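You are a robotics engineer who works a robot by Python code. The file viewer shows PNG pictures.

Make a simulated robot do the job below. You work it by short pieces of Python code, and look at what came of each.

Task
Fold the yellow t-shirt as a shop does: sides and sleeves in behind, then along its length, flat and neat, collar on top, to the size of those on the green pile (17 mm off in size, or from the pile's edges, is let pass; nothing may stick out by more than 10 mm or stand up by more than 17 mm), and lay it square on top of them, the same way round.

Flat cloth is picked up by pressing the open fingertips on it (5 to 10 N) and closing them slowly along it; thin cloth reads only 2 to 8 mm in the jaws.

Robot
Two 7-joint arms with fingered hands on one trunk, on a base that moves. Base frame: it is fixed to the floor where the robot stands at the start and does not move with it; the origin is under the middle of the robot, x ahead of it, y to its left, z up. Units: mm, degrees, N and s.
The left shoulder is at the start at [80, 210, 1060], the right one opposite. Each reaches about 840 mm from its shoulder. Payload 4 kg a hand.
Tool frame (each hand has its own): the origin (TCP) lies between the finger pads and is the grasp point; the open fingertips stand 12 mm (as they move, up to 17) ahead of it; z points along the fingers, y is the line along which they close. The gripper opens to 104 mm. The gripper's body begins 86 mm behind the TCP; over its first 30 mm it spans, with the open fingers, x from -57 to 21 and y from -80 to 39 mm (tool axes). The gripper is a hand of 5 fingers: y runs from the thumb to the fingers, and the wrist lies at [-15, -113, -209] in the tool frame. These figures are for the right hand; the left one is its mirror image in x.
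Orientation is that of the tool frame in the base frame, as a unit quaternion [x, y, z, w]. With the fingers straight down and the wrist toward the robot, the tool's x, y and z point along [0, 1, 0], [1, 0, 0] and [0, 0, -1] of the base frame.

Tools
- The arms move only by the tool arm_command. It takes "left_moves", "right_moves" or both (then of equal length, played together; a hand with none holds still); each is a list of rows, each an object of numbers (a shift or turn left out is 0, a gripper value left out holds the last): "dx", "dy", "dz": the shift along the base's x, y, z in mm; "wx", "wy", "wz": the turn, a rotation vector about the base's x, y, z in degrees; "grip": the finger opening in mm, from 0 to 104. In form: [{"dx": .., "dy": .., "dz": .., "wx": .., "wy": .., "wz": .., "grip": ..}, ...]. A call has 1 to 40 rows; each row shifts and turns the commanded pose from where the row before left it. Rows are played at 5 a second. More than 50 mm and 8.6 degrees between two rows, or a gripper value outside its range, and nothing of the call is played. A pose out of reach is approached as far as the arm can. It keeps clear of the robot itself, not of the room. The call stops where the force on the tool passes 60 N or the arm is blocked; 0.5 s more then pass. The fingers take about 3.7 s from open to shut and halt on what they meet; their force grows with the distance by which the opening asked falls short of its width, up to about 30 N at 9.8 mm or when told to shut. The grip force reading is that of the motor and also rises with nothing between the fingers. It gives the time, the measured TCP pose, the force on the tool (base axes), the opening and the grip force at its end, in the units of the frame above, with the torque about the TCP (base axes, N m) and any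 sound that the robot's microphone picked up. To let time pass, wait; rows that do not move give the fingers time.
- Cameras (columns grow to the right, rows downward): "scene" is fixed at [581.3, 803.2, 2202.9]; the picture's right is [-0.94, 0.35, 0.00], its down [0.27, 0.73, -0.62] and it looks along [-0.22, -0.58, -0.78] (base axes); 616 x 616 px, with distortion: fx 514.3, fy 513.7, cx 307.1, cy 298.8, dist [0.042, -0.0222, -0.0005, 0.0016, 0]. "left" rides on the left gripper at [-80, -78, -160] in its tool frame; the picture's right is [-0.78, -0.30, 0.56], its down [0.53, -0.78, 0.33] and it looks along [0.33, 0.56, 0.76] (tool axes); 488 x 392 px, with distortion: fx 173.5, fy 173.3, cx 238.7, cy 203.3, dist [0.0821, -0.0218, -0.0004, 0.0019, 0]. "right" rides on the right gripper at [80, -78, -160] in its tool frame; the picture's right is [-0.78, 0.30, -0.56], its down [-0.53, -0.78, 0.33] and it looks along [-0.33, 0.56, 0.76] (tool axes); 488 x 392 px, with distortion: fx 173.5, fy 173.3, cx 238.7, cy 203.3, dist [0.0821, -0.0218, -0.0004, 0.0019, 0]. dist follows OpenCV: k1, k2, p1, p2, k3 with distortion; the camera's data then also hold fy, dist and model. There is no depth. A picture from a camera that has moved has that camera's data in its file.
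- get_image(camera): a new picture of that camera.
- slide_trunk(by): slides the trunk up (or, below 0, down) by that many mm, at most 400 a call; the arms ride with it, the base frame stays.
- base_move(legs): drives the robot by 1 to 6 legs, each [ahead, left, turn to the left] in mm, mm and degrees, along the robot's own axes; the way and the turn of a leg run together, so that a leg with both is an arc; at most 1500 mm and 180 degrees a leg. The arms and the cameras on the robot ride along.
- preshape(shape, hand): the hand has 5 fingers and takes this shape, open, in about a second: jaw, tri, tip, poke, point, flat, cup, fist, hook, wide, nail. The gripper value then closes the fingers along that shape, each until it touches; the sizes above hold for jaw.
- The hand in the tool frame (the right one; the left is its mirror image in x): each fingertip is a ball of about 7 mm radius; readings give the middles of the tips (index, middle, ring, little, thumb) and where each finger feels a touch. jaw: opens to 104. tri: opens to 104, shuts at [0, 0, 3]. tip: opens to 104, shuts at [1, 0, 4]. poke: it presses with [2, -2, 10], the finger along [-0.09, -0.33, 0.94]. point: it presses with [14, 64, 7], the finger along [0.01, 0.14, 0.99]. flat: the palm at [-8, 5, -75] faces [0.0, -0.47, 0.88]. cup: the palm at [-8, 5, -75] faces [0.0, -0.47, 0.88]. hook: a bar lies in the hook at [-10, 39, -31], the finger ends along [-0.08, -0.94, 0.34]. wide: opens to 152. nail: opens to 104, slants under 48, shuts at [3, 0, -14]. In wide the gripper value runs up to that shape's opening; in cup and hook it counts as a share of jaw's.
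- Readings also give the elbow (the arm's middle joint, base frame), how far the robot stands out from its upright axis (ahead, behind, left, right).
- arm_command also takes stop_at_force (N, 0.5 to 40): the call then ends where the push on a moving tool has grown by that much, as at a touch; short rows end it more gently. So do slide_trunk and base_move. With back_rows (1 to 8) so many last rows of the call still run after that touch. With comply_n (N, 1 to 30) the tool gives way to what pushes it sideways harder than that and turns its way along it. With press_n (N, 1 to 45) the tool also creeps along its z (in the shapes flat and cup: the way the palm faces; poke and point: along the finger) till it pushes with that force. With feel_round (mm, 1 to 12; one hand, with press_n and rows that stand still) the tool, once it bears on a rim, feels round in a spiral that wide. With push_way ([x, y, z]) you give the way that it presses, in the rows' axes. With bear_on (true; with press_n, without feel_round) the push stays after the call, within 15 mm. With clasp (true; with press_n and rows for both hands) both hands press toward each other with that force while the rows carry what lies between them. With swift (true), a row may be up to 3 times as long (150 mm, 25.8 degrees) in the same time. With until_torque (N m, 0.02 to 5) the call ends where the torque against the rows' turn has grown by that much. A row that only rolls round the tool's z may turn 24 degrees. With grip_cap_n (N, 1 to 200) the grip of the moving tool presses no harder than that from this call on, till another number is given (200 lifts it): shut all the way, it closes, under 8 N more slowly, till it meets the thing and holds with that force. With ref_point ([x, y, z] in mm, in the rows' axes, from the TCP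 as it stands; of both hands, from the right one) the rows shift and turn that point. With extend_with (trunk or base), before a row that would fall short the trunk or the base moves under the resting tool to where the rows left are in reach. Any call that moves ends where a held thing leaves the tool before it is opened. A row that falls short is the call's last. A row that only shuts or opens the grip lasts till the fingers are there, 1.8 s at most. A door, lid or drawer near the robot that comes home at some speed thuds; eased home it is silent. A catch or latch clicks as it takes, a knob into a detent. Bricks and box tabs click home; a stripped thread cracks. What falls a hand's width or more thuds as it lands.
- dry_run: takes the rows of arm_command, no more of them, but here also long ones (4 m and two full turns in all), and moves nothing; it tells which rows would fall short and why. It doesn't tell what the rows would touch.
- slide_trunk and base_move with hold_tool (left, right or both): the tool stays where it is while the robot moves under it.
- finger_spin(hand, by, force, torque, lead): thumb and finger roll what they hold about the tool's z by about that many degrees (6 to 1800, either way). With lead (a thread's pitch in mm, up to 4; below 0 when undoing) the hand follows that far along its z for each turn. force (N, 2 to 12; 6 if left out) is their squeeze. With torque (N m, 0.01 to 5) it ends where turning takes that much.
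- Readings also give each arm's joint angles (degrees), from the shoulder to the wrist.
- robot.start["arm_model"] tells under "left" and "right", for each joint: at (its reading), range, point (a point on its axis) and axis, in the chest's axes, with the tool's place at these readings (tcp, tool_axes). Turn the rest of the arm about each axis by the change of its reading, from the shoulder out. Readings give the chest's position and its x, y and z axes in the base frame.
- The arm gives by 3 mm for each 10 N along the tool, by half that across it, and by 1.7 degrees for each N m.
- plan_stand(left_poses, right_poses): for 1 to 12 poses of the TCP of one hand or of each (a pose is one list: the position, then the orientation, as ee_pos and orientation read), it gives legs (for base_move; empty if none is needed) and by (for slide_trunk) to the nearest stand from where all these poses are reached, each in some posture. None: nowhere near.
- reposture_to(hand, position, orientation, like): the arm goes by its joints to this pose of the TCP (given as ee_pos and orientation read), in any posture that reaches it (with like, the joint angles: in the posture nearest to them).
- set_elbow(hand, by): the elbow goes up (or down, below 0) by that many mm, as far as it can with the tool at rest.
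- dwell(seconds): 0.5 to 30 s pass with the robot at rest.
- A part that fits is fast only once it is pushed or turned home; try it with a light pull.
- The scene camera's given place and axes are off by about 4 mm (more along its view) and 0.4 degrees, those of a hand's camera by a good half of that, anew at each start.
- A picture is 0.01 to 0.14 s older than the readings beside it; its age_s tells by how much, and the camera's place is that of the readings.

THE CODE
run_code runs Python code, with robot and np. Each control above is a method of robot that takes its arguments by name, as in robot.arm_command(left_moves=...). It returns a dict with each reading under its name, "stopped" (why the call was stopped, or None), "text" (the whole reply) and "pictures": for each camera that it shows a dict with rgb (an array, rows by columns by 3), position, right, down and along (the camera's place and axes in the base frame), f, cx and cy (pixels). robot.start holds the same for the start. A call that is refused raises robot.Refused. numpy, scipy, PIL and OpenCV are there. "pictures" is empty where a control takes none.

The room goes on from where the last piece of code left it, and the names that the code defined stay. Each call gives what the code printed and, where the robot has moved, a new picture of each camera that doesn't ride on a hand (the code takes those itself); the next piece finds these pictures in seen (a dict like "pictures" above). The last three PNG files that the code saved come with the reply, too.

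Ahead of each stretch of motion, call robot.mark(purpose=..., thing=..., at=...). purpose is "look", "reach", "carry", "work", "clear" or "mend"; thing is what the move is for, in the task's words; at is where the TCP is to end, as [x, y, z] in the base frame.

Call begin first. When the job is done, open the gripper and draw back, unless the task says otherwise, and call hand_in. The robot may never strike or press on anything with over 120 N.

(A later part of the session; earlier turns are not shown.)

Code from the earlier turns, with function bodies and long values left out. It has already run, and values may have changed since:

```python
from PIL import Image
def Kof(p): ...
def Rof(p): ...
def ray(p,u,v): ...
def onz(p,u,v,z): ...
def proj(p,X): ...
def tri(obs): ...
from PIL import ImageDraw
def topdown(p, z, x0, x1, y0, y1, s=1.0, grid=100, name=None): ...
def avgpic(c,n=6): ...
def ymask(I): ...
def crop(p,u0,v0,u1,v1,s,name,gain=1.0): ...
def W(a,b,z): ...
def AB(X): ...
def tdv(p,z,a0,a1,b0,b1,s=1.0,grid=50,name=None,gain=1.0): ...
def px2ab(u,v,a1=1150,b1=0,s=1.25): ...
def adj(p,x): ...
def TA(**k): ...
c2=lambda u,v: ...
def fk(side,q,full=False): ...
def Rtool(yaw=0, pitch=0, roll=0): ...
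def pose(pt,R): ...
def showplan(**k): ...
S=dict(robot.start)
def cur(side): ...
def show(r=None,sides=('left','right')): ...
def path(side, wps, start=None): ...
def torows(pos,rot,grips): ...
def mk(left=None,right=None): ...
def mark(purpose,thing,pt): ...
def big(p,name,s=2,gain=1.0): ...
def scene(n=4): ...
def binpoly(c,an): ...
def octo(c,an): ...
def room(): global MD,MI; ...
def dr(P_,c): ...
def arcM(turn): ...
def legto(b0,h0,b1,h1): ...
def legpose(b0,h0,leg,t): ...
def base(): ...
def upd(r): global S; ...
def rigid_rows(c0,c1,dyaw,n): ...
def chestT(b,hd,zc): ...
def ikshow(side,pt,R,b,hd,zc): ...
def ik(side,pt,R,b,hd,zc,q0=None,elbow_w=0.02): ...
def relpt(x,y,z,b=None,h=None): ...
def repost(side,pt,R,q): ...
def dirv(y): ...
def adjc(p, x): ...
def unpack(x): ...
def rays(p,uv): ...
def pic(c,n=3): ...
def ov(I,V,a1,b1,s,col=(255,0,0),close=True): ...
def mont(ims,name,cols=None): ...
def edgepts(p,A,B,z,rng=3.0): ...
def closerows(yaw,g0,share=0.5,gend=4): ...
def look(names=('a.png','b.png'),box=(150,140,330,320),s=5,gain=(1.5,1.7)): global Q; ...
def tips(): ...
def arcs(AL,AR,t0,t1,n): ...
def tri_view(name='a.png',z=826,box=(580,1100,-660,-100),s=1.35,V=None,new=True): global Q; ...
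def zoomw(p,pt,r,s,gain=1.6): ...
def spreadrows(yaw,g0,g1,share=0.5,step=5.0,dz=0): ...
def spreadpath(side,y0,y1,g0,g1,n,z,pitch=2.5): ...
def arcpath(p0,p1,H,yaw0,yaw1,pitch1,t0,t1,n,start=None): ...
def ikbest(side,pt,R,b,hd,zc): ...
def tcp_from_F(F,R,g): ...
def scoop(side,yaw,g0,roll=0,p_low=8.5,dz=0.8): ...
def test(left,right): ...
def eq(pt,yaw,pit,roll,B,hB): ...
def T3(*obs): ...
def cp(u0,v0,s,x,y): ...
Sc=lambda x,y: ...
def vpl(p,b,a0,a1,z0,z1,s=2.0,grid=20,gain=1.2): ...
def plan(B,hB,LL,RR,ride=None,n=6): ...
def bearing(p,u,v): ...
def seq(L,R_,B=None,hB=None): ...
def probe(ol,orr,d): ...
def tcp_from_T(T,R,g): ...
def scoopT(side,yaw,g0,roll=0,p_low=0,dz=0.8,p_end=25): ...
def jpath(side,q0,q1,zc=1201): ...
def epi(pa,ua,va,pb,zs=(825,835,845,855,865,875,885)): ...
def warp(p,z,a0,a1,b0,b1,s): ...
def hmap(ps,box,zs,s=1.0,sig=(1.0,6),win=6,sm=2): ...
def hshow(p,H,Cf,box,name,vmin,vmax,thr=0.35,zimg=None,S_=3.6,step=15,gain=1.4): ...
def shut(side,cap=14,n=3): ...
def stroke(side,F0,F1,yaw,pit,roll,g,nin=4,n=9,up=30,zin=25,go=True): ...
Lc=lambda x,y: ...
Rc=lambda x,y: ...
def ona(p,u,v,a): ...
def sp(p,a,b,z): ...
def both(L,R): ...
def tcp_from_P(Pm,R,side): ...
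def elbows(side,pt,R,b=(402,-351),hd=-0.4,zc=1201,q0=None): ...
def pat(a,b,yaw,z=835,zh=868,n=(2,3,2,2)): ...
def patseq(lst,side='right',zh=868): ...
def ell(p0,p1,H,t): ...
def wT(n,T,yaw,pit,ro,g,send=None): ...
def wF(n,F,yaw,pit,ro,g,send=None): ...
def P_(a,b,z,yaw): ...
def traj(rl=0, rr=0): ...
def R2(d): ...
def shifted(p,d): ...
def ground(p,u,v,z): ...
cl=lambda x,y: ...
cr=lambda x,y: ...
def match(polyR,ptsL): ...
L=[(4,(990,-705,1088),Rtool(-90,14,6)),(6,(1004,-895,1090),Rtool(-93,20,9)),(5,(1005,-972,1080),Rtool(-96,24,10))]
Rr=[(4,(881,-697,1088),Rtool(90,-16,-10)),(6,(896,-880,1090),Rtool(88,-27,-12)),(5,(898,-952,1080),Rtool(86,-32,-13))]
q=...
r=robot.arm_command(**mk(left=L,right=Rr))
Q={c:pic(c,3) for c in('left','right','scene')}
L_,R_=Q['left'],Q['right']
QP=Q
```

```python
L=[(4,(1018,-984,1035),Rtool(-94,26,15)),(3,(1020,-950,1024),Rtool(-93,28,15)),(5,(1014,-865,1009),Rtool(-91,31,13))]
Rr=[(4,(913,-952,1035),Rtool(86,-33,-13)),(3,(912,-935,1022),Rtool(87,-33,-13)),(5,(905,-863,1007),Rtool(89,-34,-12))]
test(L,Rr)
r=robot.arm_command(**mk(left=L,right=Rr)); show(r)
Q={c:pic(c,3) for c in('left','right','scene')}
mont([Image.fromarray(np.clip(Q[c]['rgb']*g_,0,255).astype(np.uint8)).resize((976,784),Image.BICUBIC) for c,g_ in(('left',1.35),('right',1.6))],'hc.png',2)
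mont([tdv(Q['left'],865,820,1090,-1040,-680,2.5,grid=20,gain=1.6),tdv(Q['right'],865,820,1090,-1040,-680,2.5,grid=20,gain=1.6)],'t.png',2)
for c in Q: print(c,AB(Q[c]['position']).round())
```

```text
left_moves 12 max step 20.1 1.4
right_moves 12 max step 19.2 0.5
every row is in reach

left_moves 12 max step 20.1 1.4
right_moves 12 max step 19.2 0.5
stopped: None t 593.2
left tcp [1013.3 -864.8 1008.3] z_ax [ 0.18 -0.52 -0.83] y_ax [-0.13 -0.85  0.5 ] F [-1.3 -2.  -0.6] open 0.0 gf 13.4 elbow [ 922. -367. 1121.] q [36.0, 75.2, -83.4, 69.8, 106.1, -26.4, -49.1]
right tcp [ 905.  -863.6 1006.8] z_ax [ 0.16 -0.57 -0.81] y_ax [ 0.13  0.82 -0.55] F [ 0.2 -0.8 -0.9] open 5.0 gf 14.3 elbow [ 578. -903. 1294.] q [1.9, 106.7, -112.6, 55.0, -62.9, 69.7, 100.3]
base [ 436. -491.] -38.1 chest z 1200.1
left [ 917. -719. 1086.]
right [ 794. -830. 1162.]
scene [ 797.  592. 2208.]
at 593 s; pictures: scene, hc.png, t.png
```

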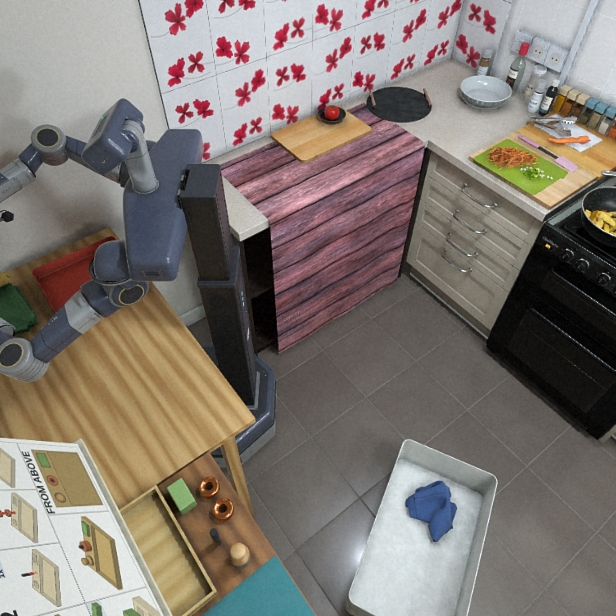

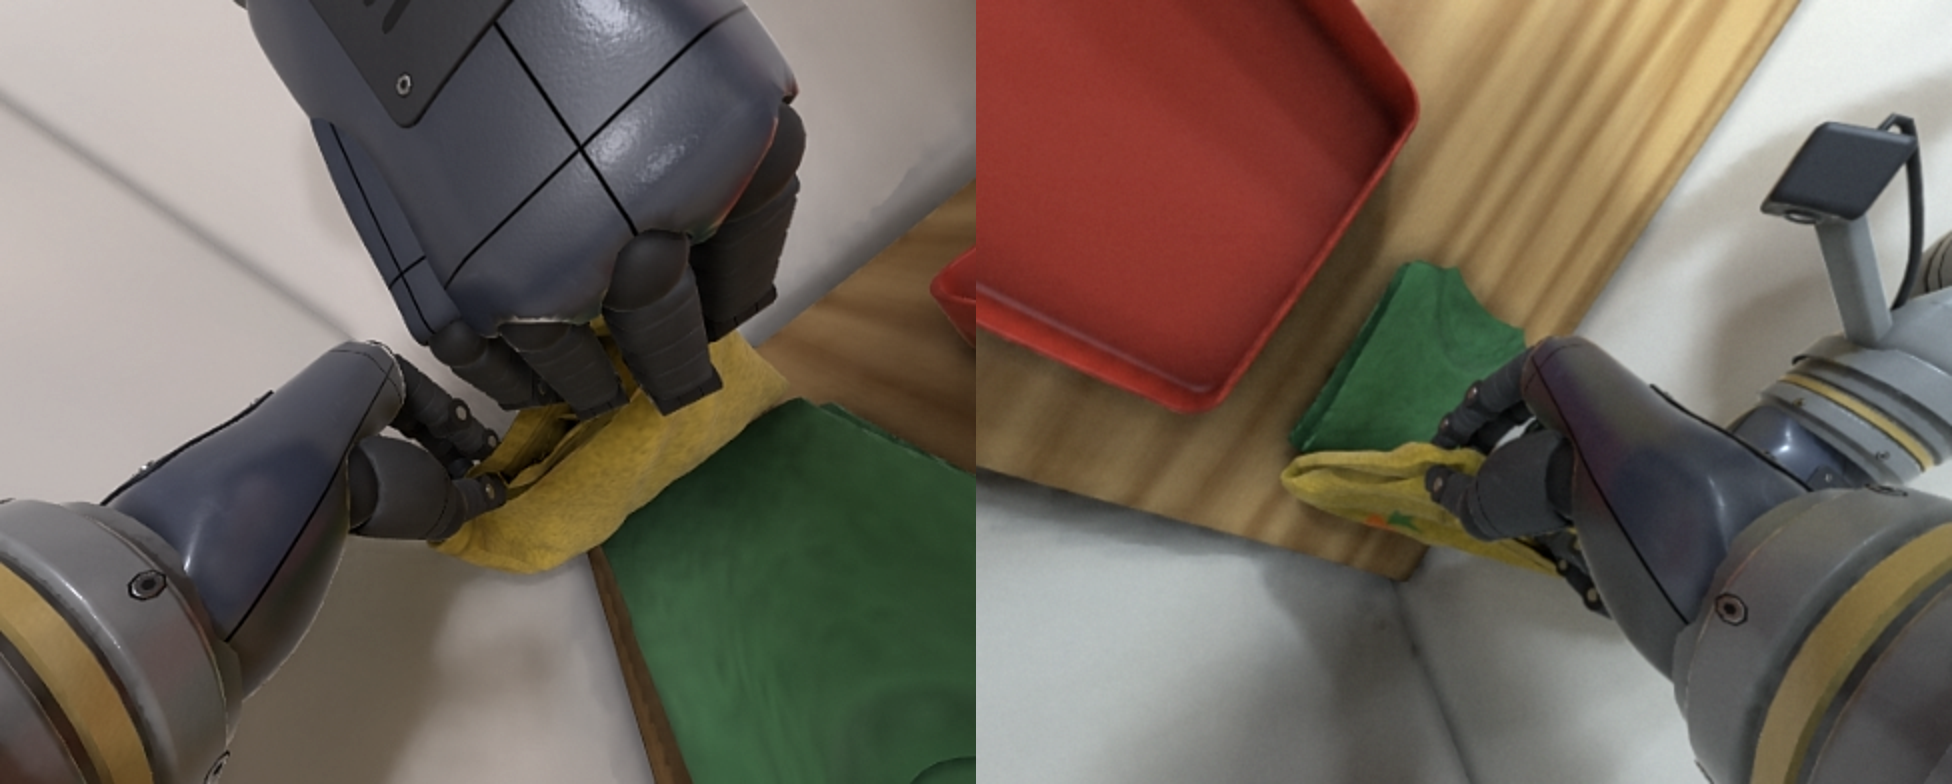

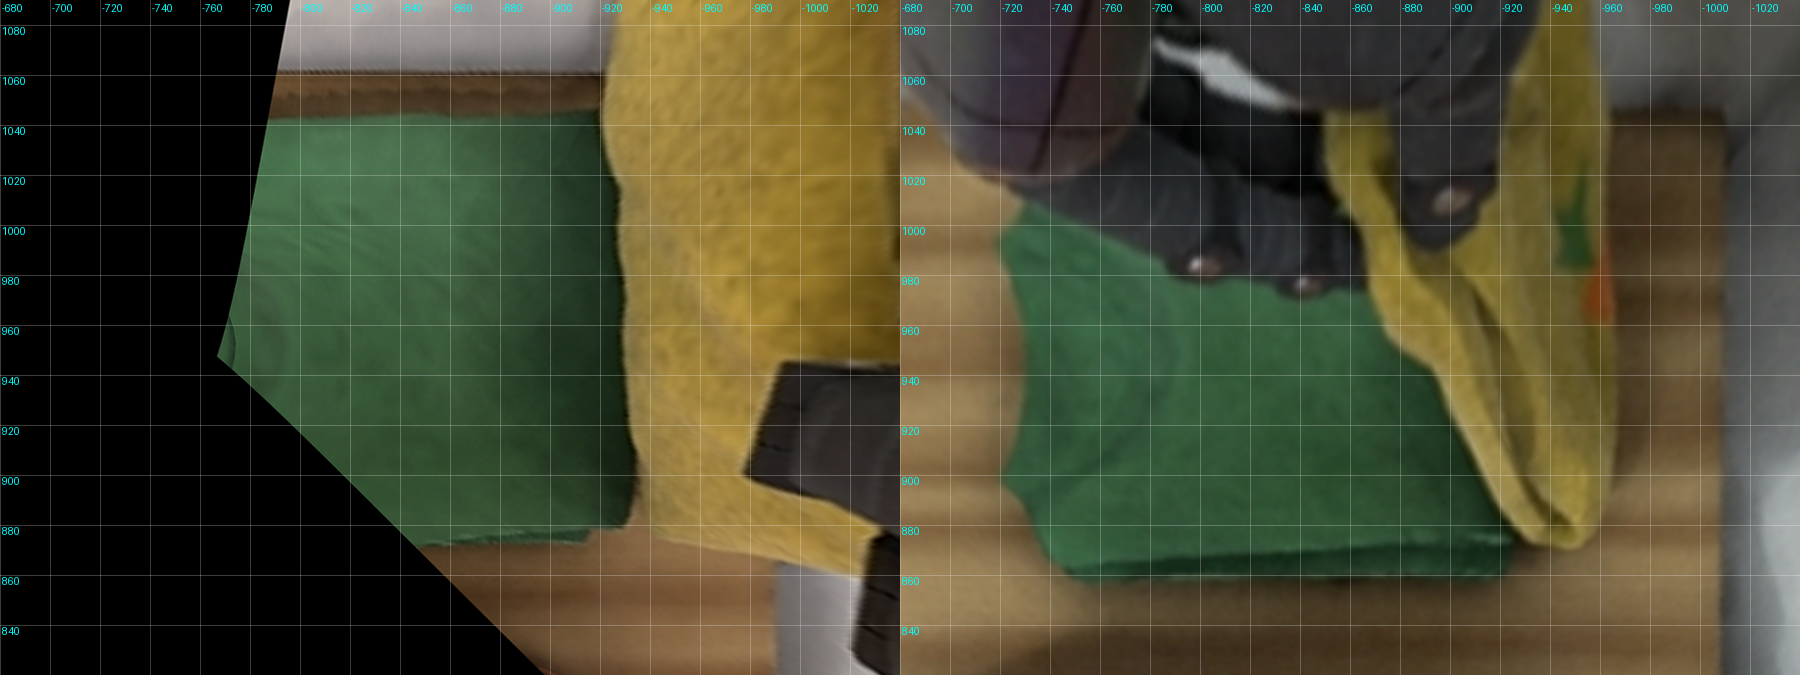

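```python
show(); tips()
Q={c:pic(c,3) for c in('left','right','scene')}
crop(Q['left'],0,0,488,392,2,'l.png',1.3)
crop(Q['right'],0,0,488,392,2,'r.png',1.4)
crop(Q['scene'],0,0,616,616,2,'s.png',1.1)
```

```text
left tcp [1013.3 -864.8 1008.3] z_ax [ 0.18 -0.52 -0.83] y_ax [-0.13 -0.85  0.5 ] F [-1.3 -2.  -0.6] open 0.0 gf 13.4 elbow [ 922. -367. 1121.] q [36.0, 75.2, -83.4, 69.8, 106.1, -26.4, -49.1]
right tcp [ 905.  -863.6 1006.8] z_ax [ 0.16 -0.57 -0.81] y_ax [ 0.13  0.82 -0.55] F [ 0.2 -0.8 -0.9] open 5.0 gf 14.3 elbow [ 578. -903. 1294.] q [1.9, 106.7, -112.6, 55.0, -62.9, 69.7, 100.3]
base [ 436. -491.] -38.1 chest z 1200.1
left [[-9.6, 3.8, 3.9], [11.0, 5.1, 4.3], [25.4, -4.6, -65.3], [36.7, -5.4, -69.6], [-0.4, -9.5, 4.3]] None
right [[6.1, 8.7, 3.4], [-10.9, 8.4, 3.9], [-27.5, 4.3, -0.3], [-43.0, 6.1, -11.7], [0.8, -5.6, 1.9]] None
at 593 s; pictures: l.png, r.png, s.png
```

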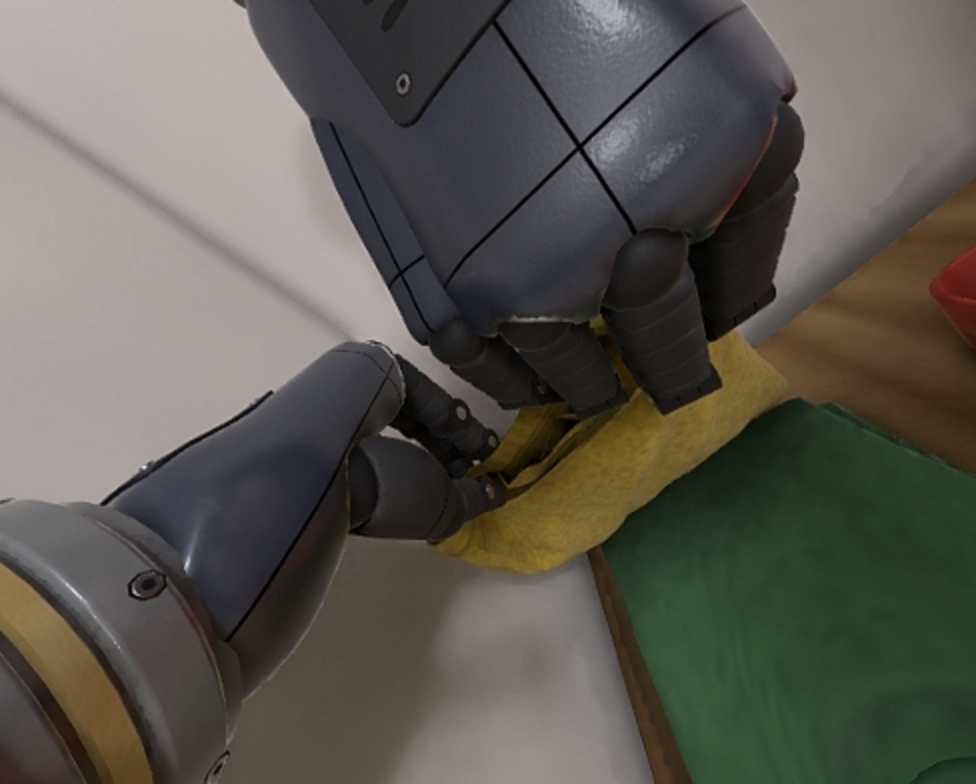

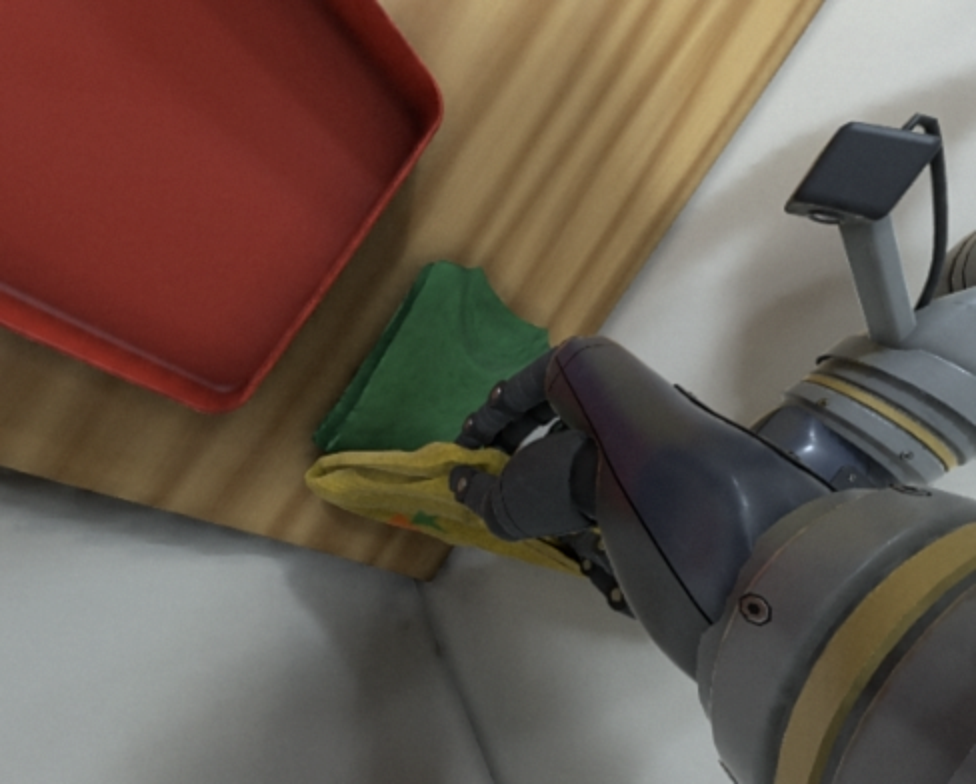

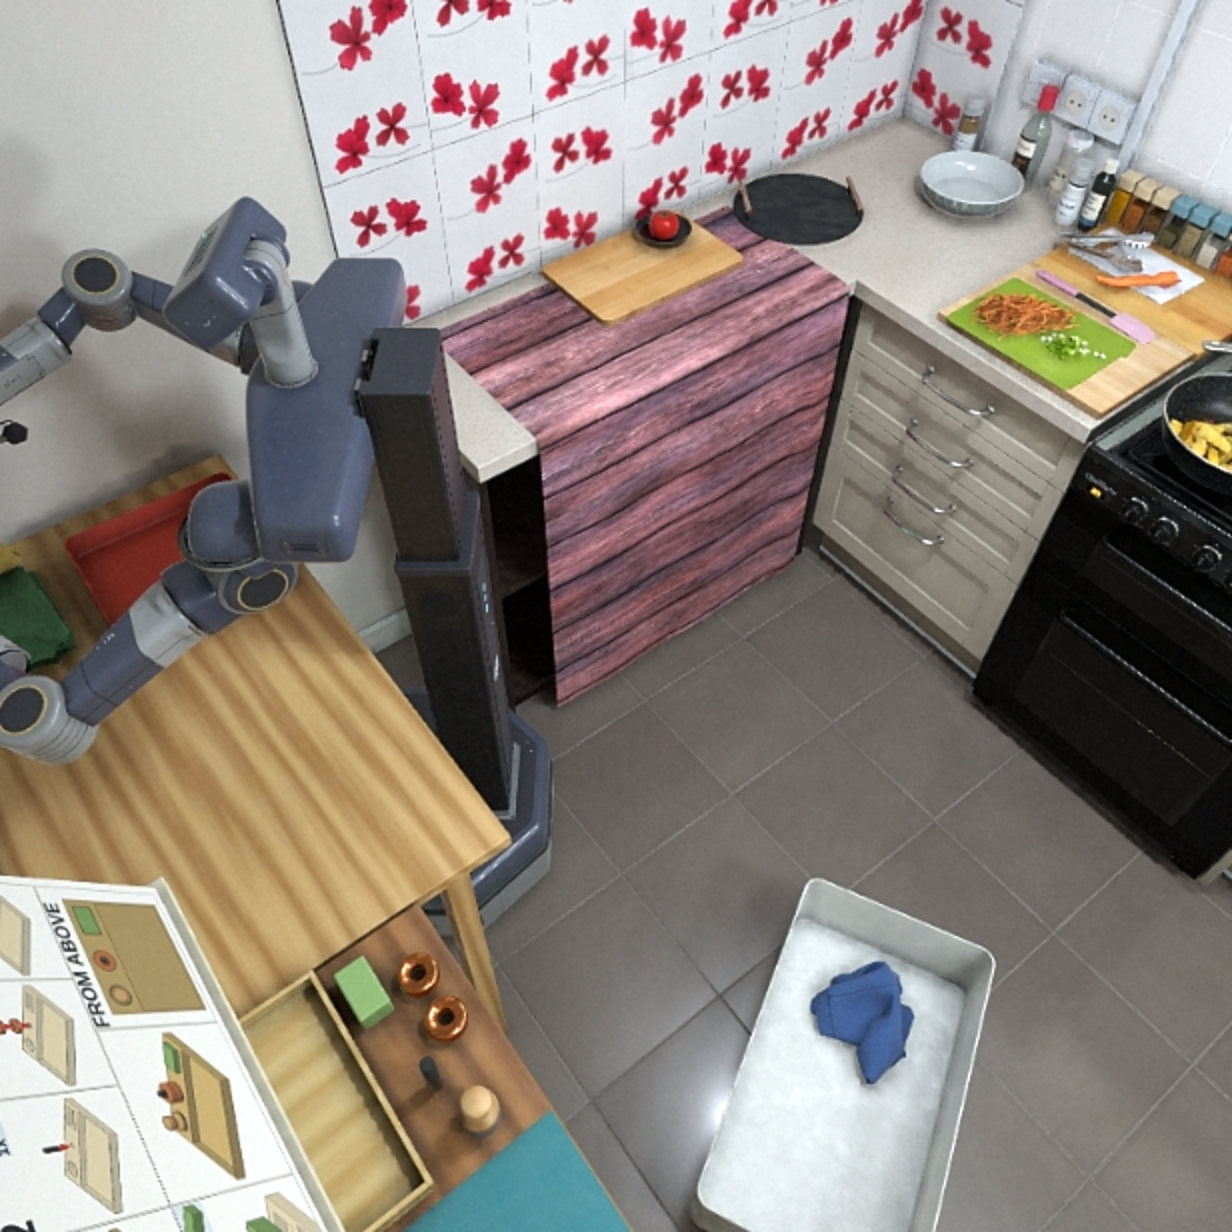

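```python
L=[(3,(1005,-822,982),Rtool(-90,35,11)),(3,(999,-790,943),Rtool(-90,38,9)),(3,(996,-773,900),Rtool(-90,38,7))]
R_=[(3,(896,-822,982),Rtool(90,-36,-11)),(3,(890,-791,943),Rtool(90,-38,-9)),(3,(887,-774,900),Rtool(90,-38,-7))]
test(L,R_)
for side,wp in(('left',L),('right',R_)):
    print(side); 
    print(ik(side,wp[-1][1],wp[-1][2],(436,-491),-38.1,1200))
```

```text
left_moves 9 max step 17.5 1.4
right_moves 9 max step 17.3 0.9
every row is in reach

left
(array([ 41.62194492,  34.88201334, -48.93054599,  71.92082326,
        90.2649416 , -49.77850246, -75.65358769]), np.float64(0.014278713722908157), np.float64(0.012496008907111533), array([ 786.80462171, -348.0115617 ,  946.60594474]))
right
(array([ -6.94415584,  74.95299665, -77.42906859,  56.07671172,
        67.08303427, -85.6444473 , -66.8761643 ]), np.float64(0.013878460631191665), np.float64(0.008149270171079132), array([ 604.7107517 , -868.9544508 , 1119.23067625]))
at 593 s; pictures: scene
```

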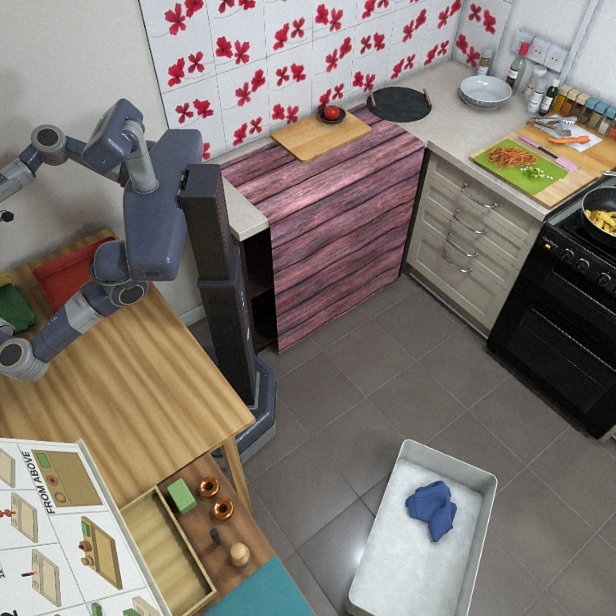

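```python
mark('carry','yellow t-shirt',(887,-774,900))
r=robot.arm_command(**mk(left=L,right=R_)); show(r); tips()
Q={c:pic(c,3) for c in('left','right','scene')}
crop(Q['left'],0,0,488,392,2,'l.png',1.3)
crop(Q['right'],0,0,488,392,2,'r.png',1.4)
```

```text
left_moves 9 max step 17.5 1.4
right_moves 9 max step 17.3 0.9
stopped: None t 596.2
left tcp [ 996.8 -773.3  900.6] z_ax [ 0.1  -0.62 -0.78] y_ax [-0.08 -0.79  0.61] F [ 0.3 -0.3 -0.1] open 0.0 gf 14.0 elbow [ 841. -297.  999.] q [53.7, 48.4, -79.4, 74.4, 114.6, -34.0, -79.9]
right tcp [ 887.  -773.9  900.5] z_ax [ 0.1  -0.61 -0.78] y_ax [ 0.08  0.79 -0.61] F [ 0.8 -1.1 -0.3] open 5.0 gf 13.7 elbow [ 623. -863. 1254.] q [-9.5, 98.2, -120.8, 59.4, -70.1, 62.2, 115.6]
base [ 436. -491.] -38.1 chest z 1200.8
left [[-9.6, 3.8, 3.9], [11.0, 5.1, 4.3], [25.4, -4.6, -65.3], [36.7, -5.4, -69.6], [-0.4, -9.5, 4.3]] None
right [[6.1, 8.7, 3.4], [-10.9, 8.4, 3.9], [-27.5, 4.3, -0.3], [-43.0, 6.1, -11.7], [1.3, -6.0, 0.8]] None
at 596 s; pictures: scene, l.png, r.png
```

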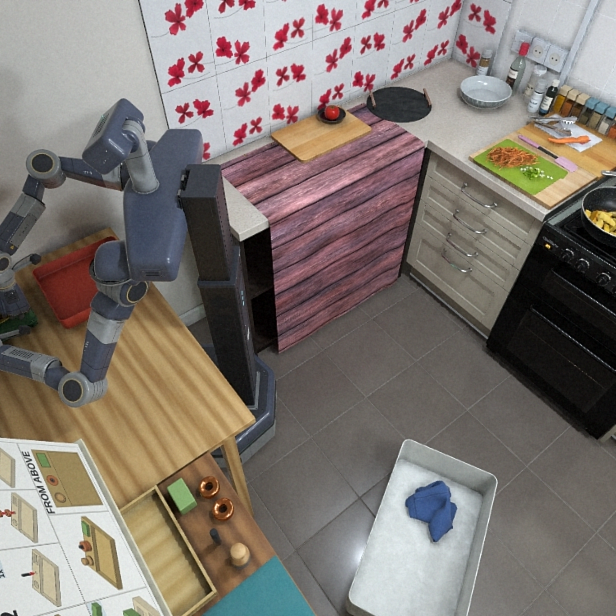

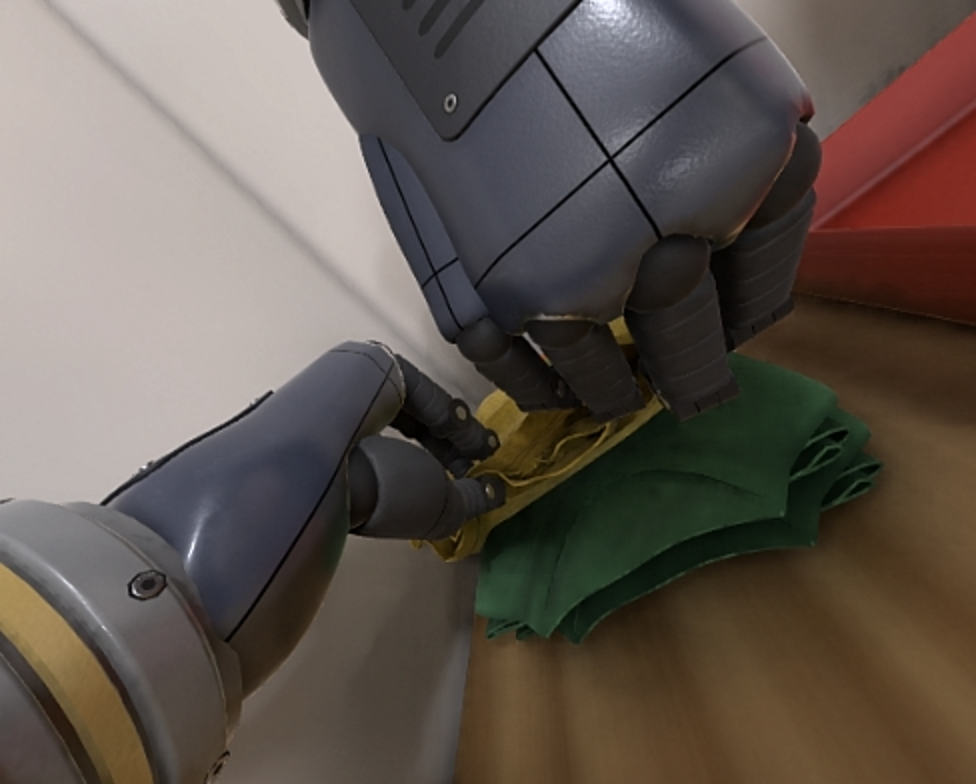

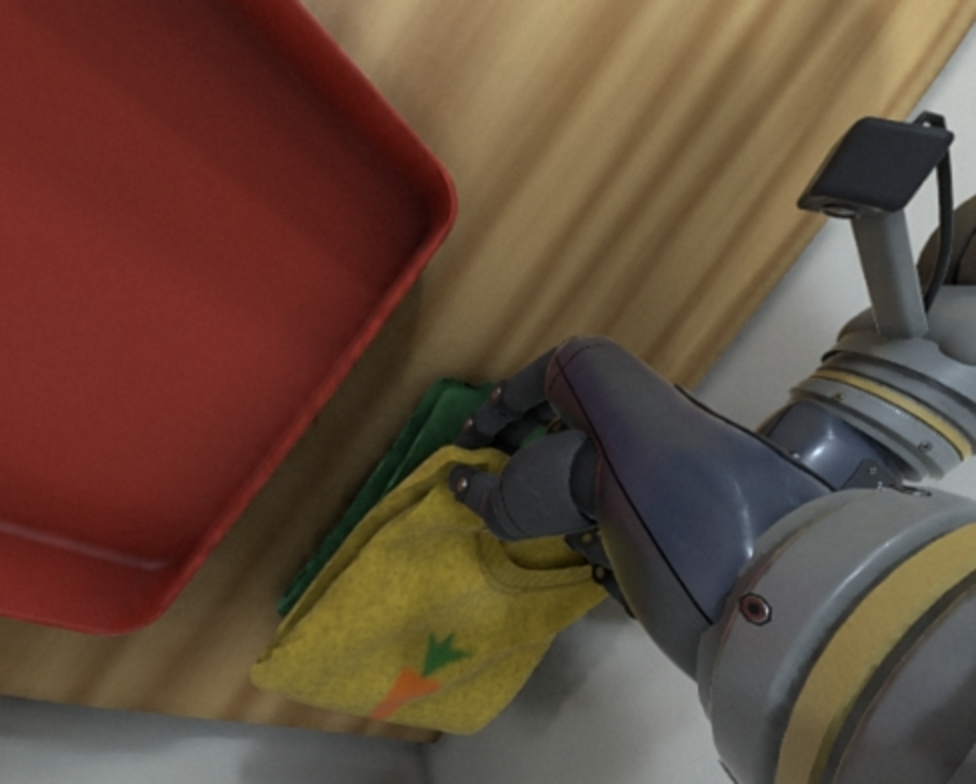

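```python
print(AB(Q['right']['position']),AB(Q['left']['position']))
crop(Q['right'],110,170,330,385,5,'r.png',1.6)
box=(830,1090,-1000,-690)
pile=[(865,-745),(900,-717),(999,-716),(1043,-742),(1050,-938),(877,-936)]
ims=[]
for z in (866,875):
    I=tdv(Q['right'],z,*box,2.6,grid=20,gain=1.7); d=ImageDraw.Draw(I)
    d.line([((box[3]-b)*2.6,(box[1]-a)*2.6) for a,b in pile+pile[:1]],fill=(255,0,0)); ims.append(I)
mont(ims,'a.png',2)
crop(Q['left'],190,150,450,340,5,'l.png',1.7)
print(type(QP), QP.keys() if isinstance(QP,dict) else len(QP))
```

```text
[ 789.04424443 -731.6413442  1062.23157891] [ 908.104565   -618.41939324  969.95758959]
<class 'dict'> dict_keys(['left', 'right', 'scene'])
at 596 s; pictures: r.png, a.png, l.png
```

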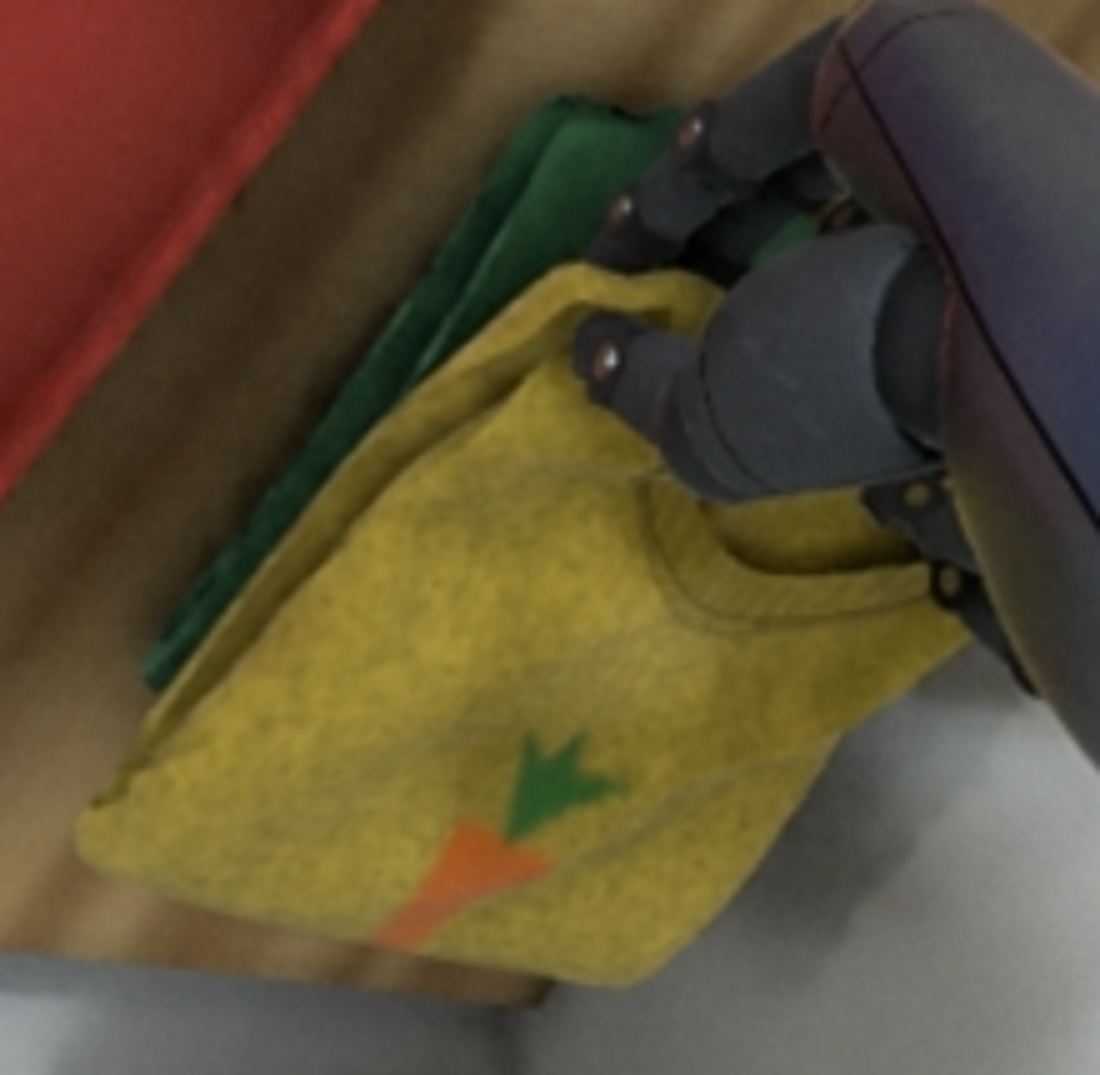

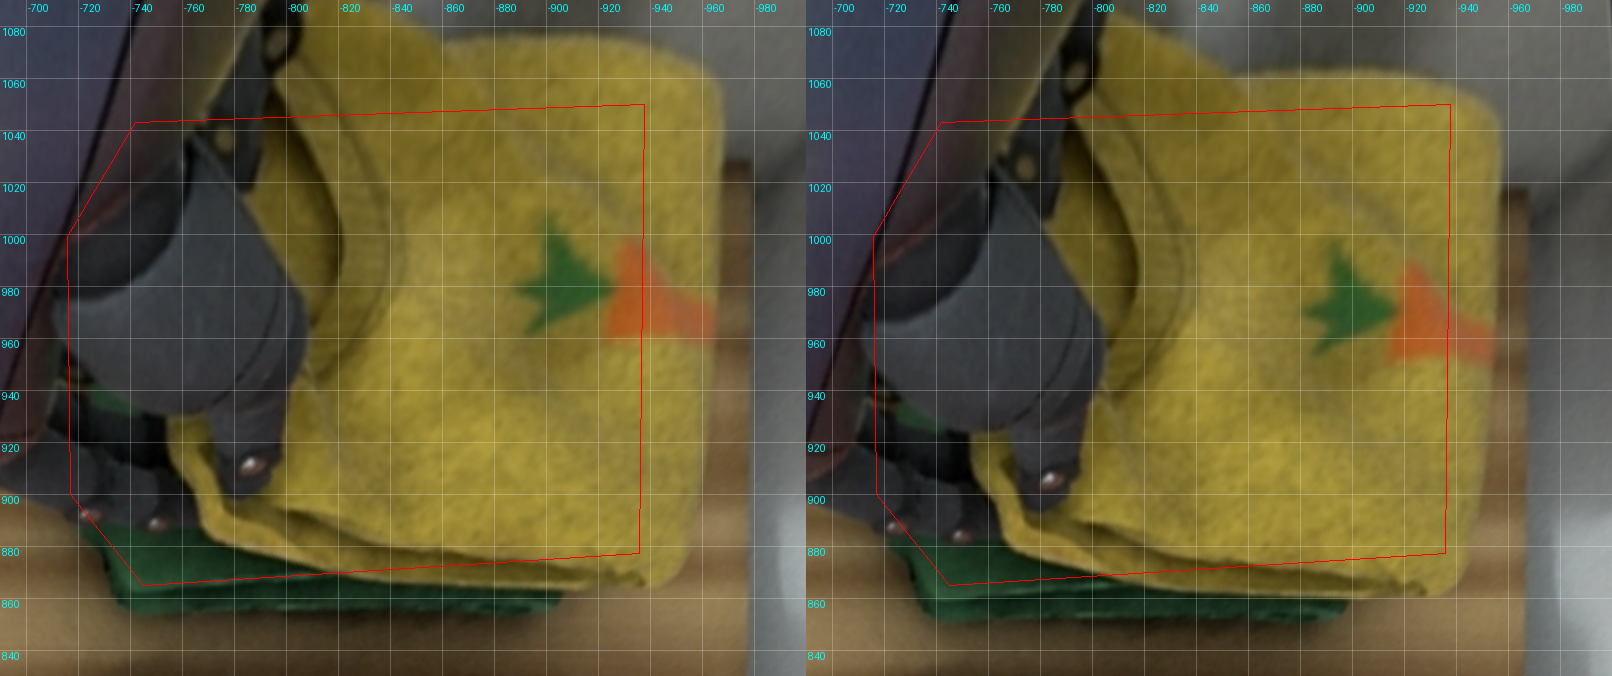

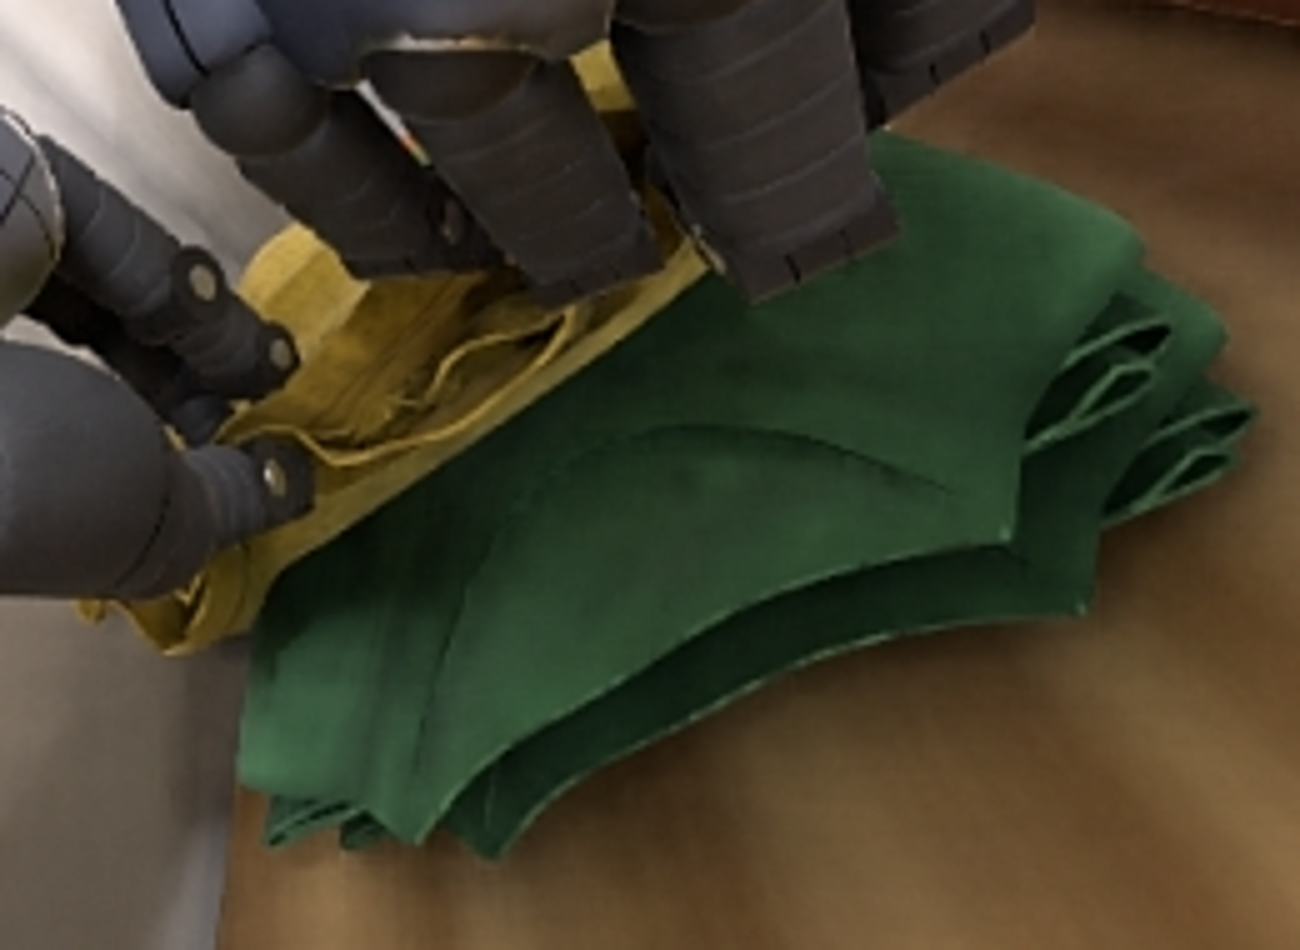

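```python
Qprev=Q
L=[(4,(996,-756,885),Rtool(-88,38,6))]
R_=[(4,(887,-764,885),Rtool(92,-38,-6))]
mark('carry','yellow t-shirt',(887,-764,885))
r=robot.arm_command(**mk(left=L,right=R_)); show(r); tips()
Q={c:pic(c,3) for c in('left','right','scene')}
crop(Q['right'],110,170,330,385,5,'r.png',1.6)
def pileview(p,zs,name,box=(830,1090,-1000,-690),s=2.6,gain=1.7):
    ims=[]
    for z in zs:
        I=tdv(p,z,*box,s,grid=20,gain=gain); d=ImageDraw.Draw(I)
        d.line([((box[3]-b)*s,(box[1]-a)*s) for a,b in pile+pile[:1]],fill=(255,0,0)); d.text((40,20),'z=%d'%z,fill=(255,255,255)); ims.append(I)
    mont(ims,name,2)
pileview(Q['right'],(866,880),'a.png')
crop(Q['left'],190,150,450,340,5,'l.png',1.7)
```

```text
left_moves 4 max step 6.9 0.6
right_moves 4 max step 5.5 0.6
stopped: None t 597.4
left tcp [ 995.7 -755.2  885. ] z_ax [ 0.1  -0.61 -0.78] y_ax [-0.04 -0.79  0.61] F [-1.3 -2.5  0. ] open 0.0 gf 14.2 elbow [ 823. -286.  987.] q [57.9, 45.2, -80.7, 75.7, 113.3, -34.2, -80.5]
right tcp [ 886.4 -763.9  885.3] z_ax [ 0.1  -0.62 -0.78] y_ax [ 0.03  0.79 -0.62] F [ 1.3 -1.3  0.6] open 5.0 gf 14.3 elbow [ 631. -853. 1242.] q [-12.0, 96.0, -121.4, 56.9, -70.3, 63.1, 114.0]
base [ 436. -491.] -38.1 chest z 1200.8
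left [[-9.6, 3.8, 3.9], [11.0, 5.1, 4.3], [25.4, -4.6, -65.3], [36.7, -5.4, -69.6], [-0.4, -9.5, 4.3]] None
right [[6.1, 8.7, 3.4], [-10.9, 8.4, 3.9], [-27.5, 4.3, -0.3], [-43.0, 6.1, -11.7], [1.3, -6.0, 0.8]] None
at 598 s; pictures: scene, r.png, a.png, l.png
```

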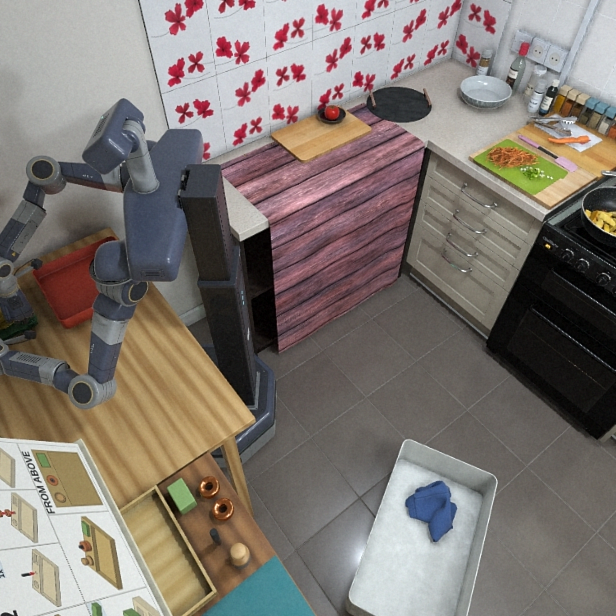

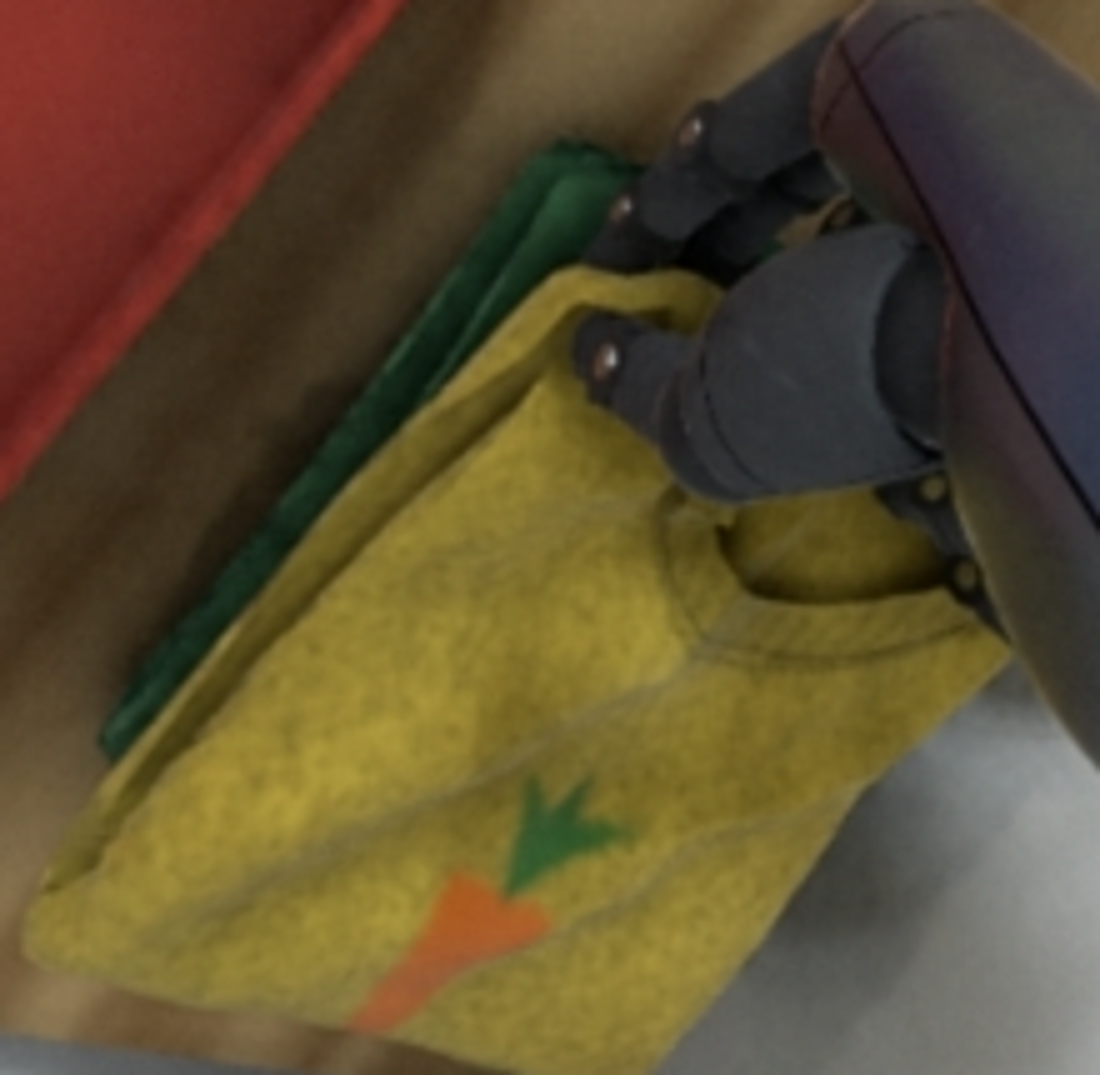

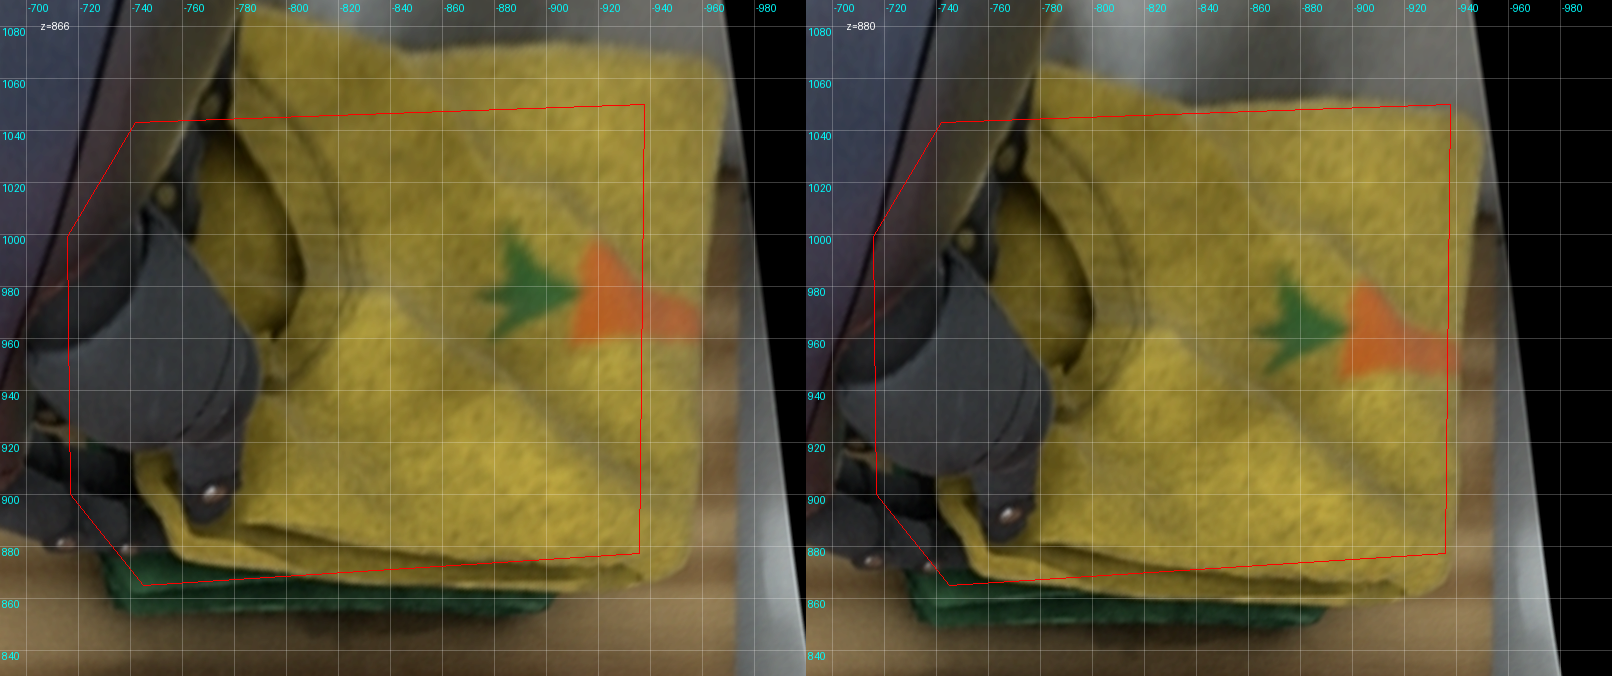

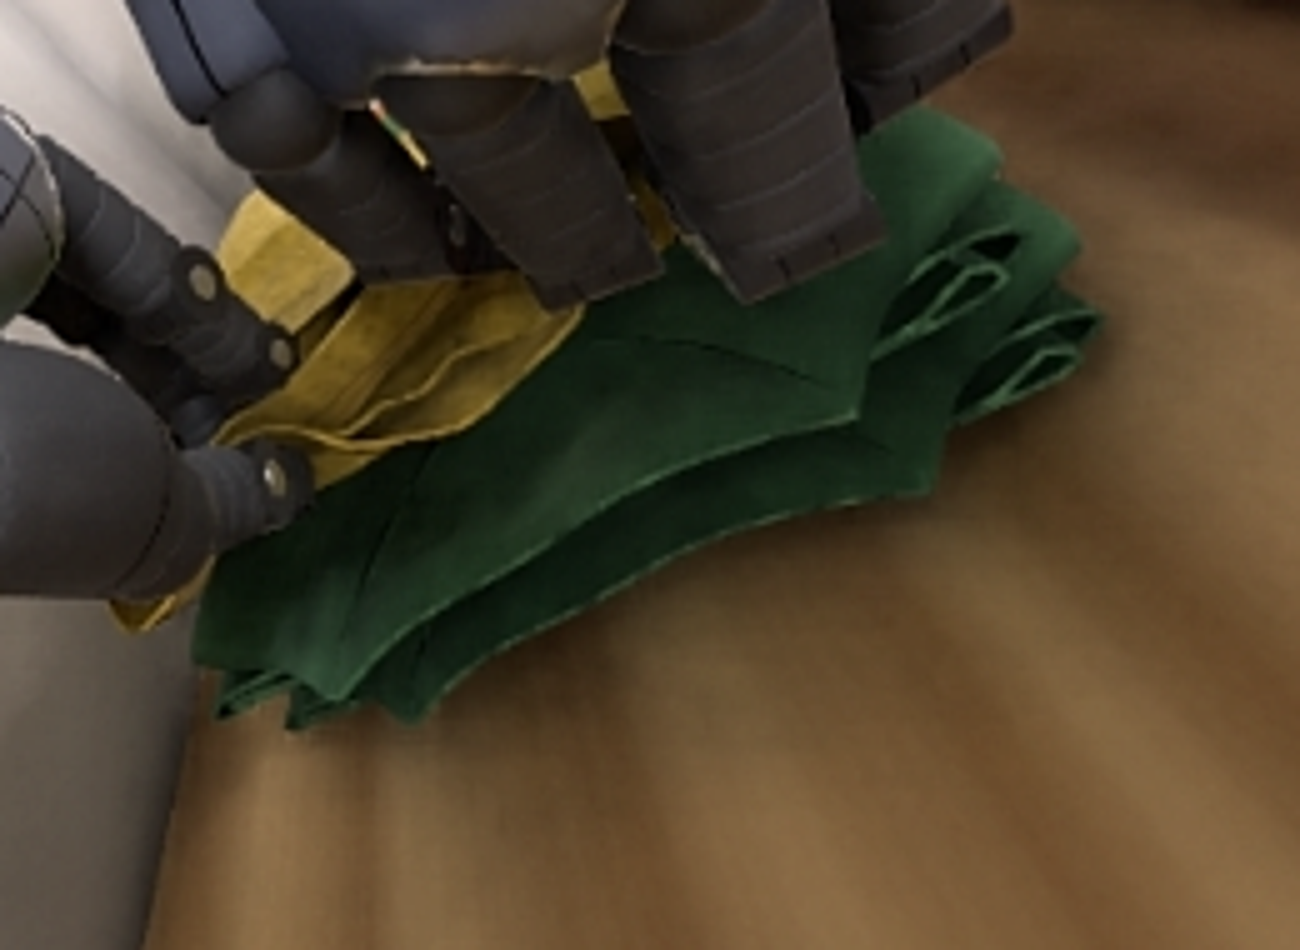

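```python
Q6={c:pic(c,8) for c in('left','right')}
crop(Q6['left'],200,170,340,290,9,'l.png',2.0)
crop(Qprev['left'],200,170,340,290,9,'l0.png',2.0)
pileview(Q6['right'],(874,887),'a.png')
print(AB(Q['right']['position']),AB(Q['left']['position']))
```

```text
[ 792.05246012 -723.06437029 1049.63442123] [ 903.04941453 -603.52599832  956.25122619]
at 600 s; pictures: l.png, l0.png, a.png
```

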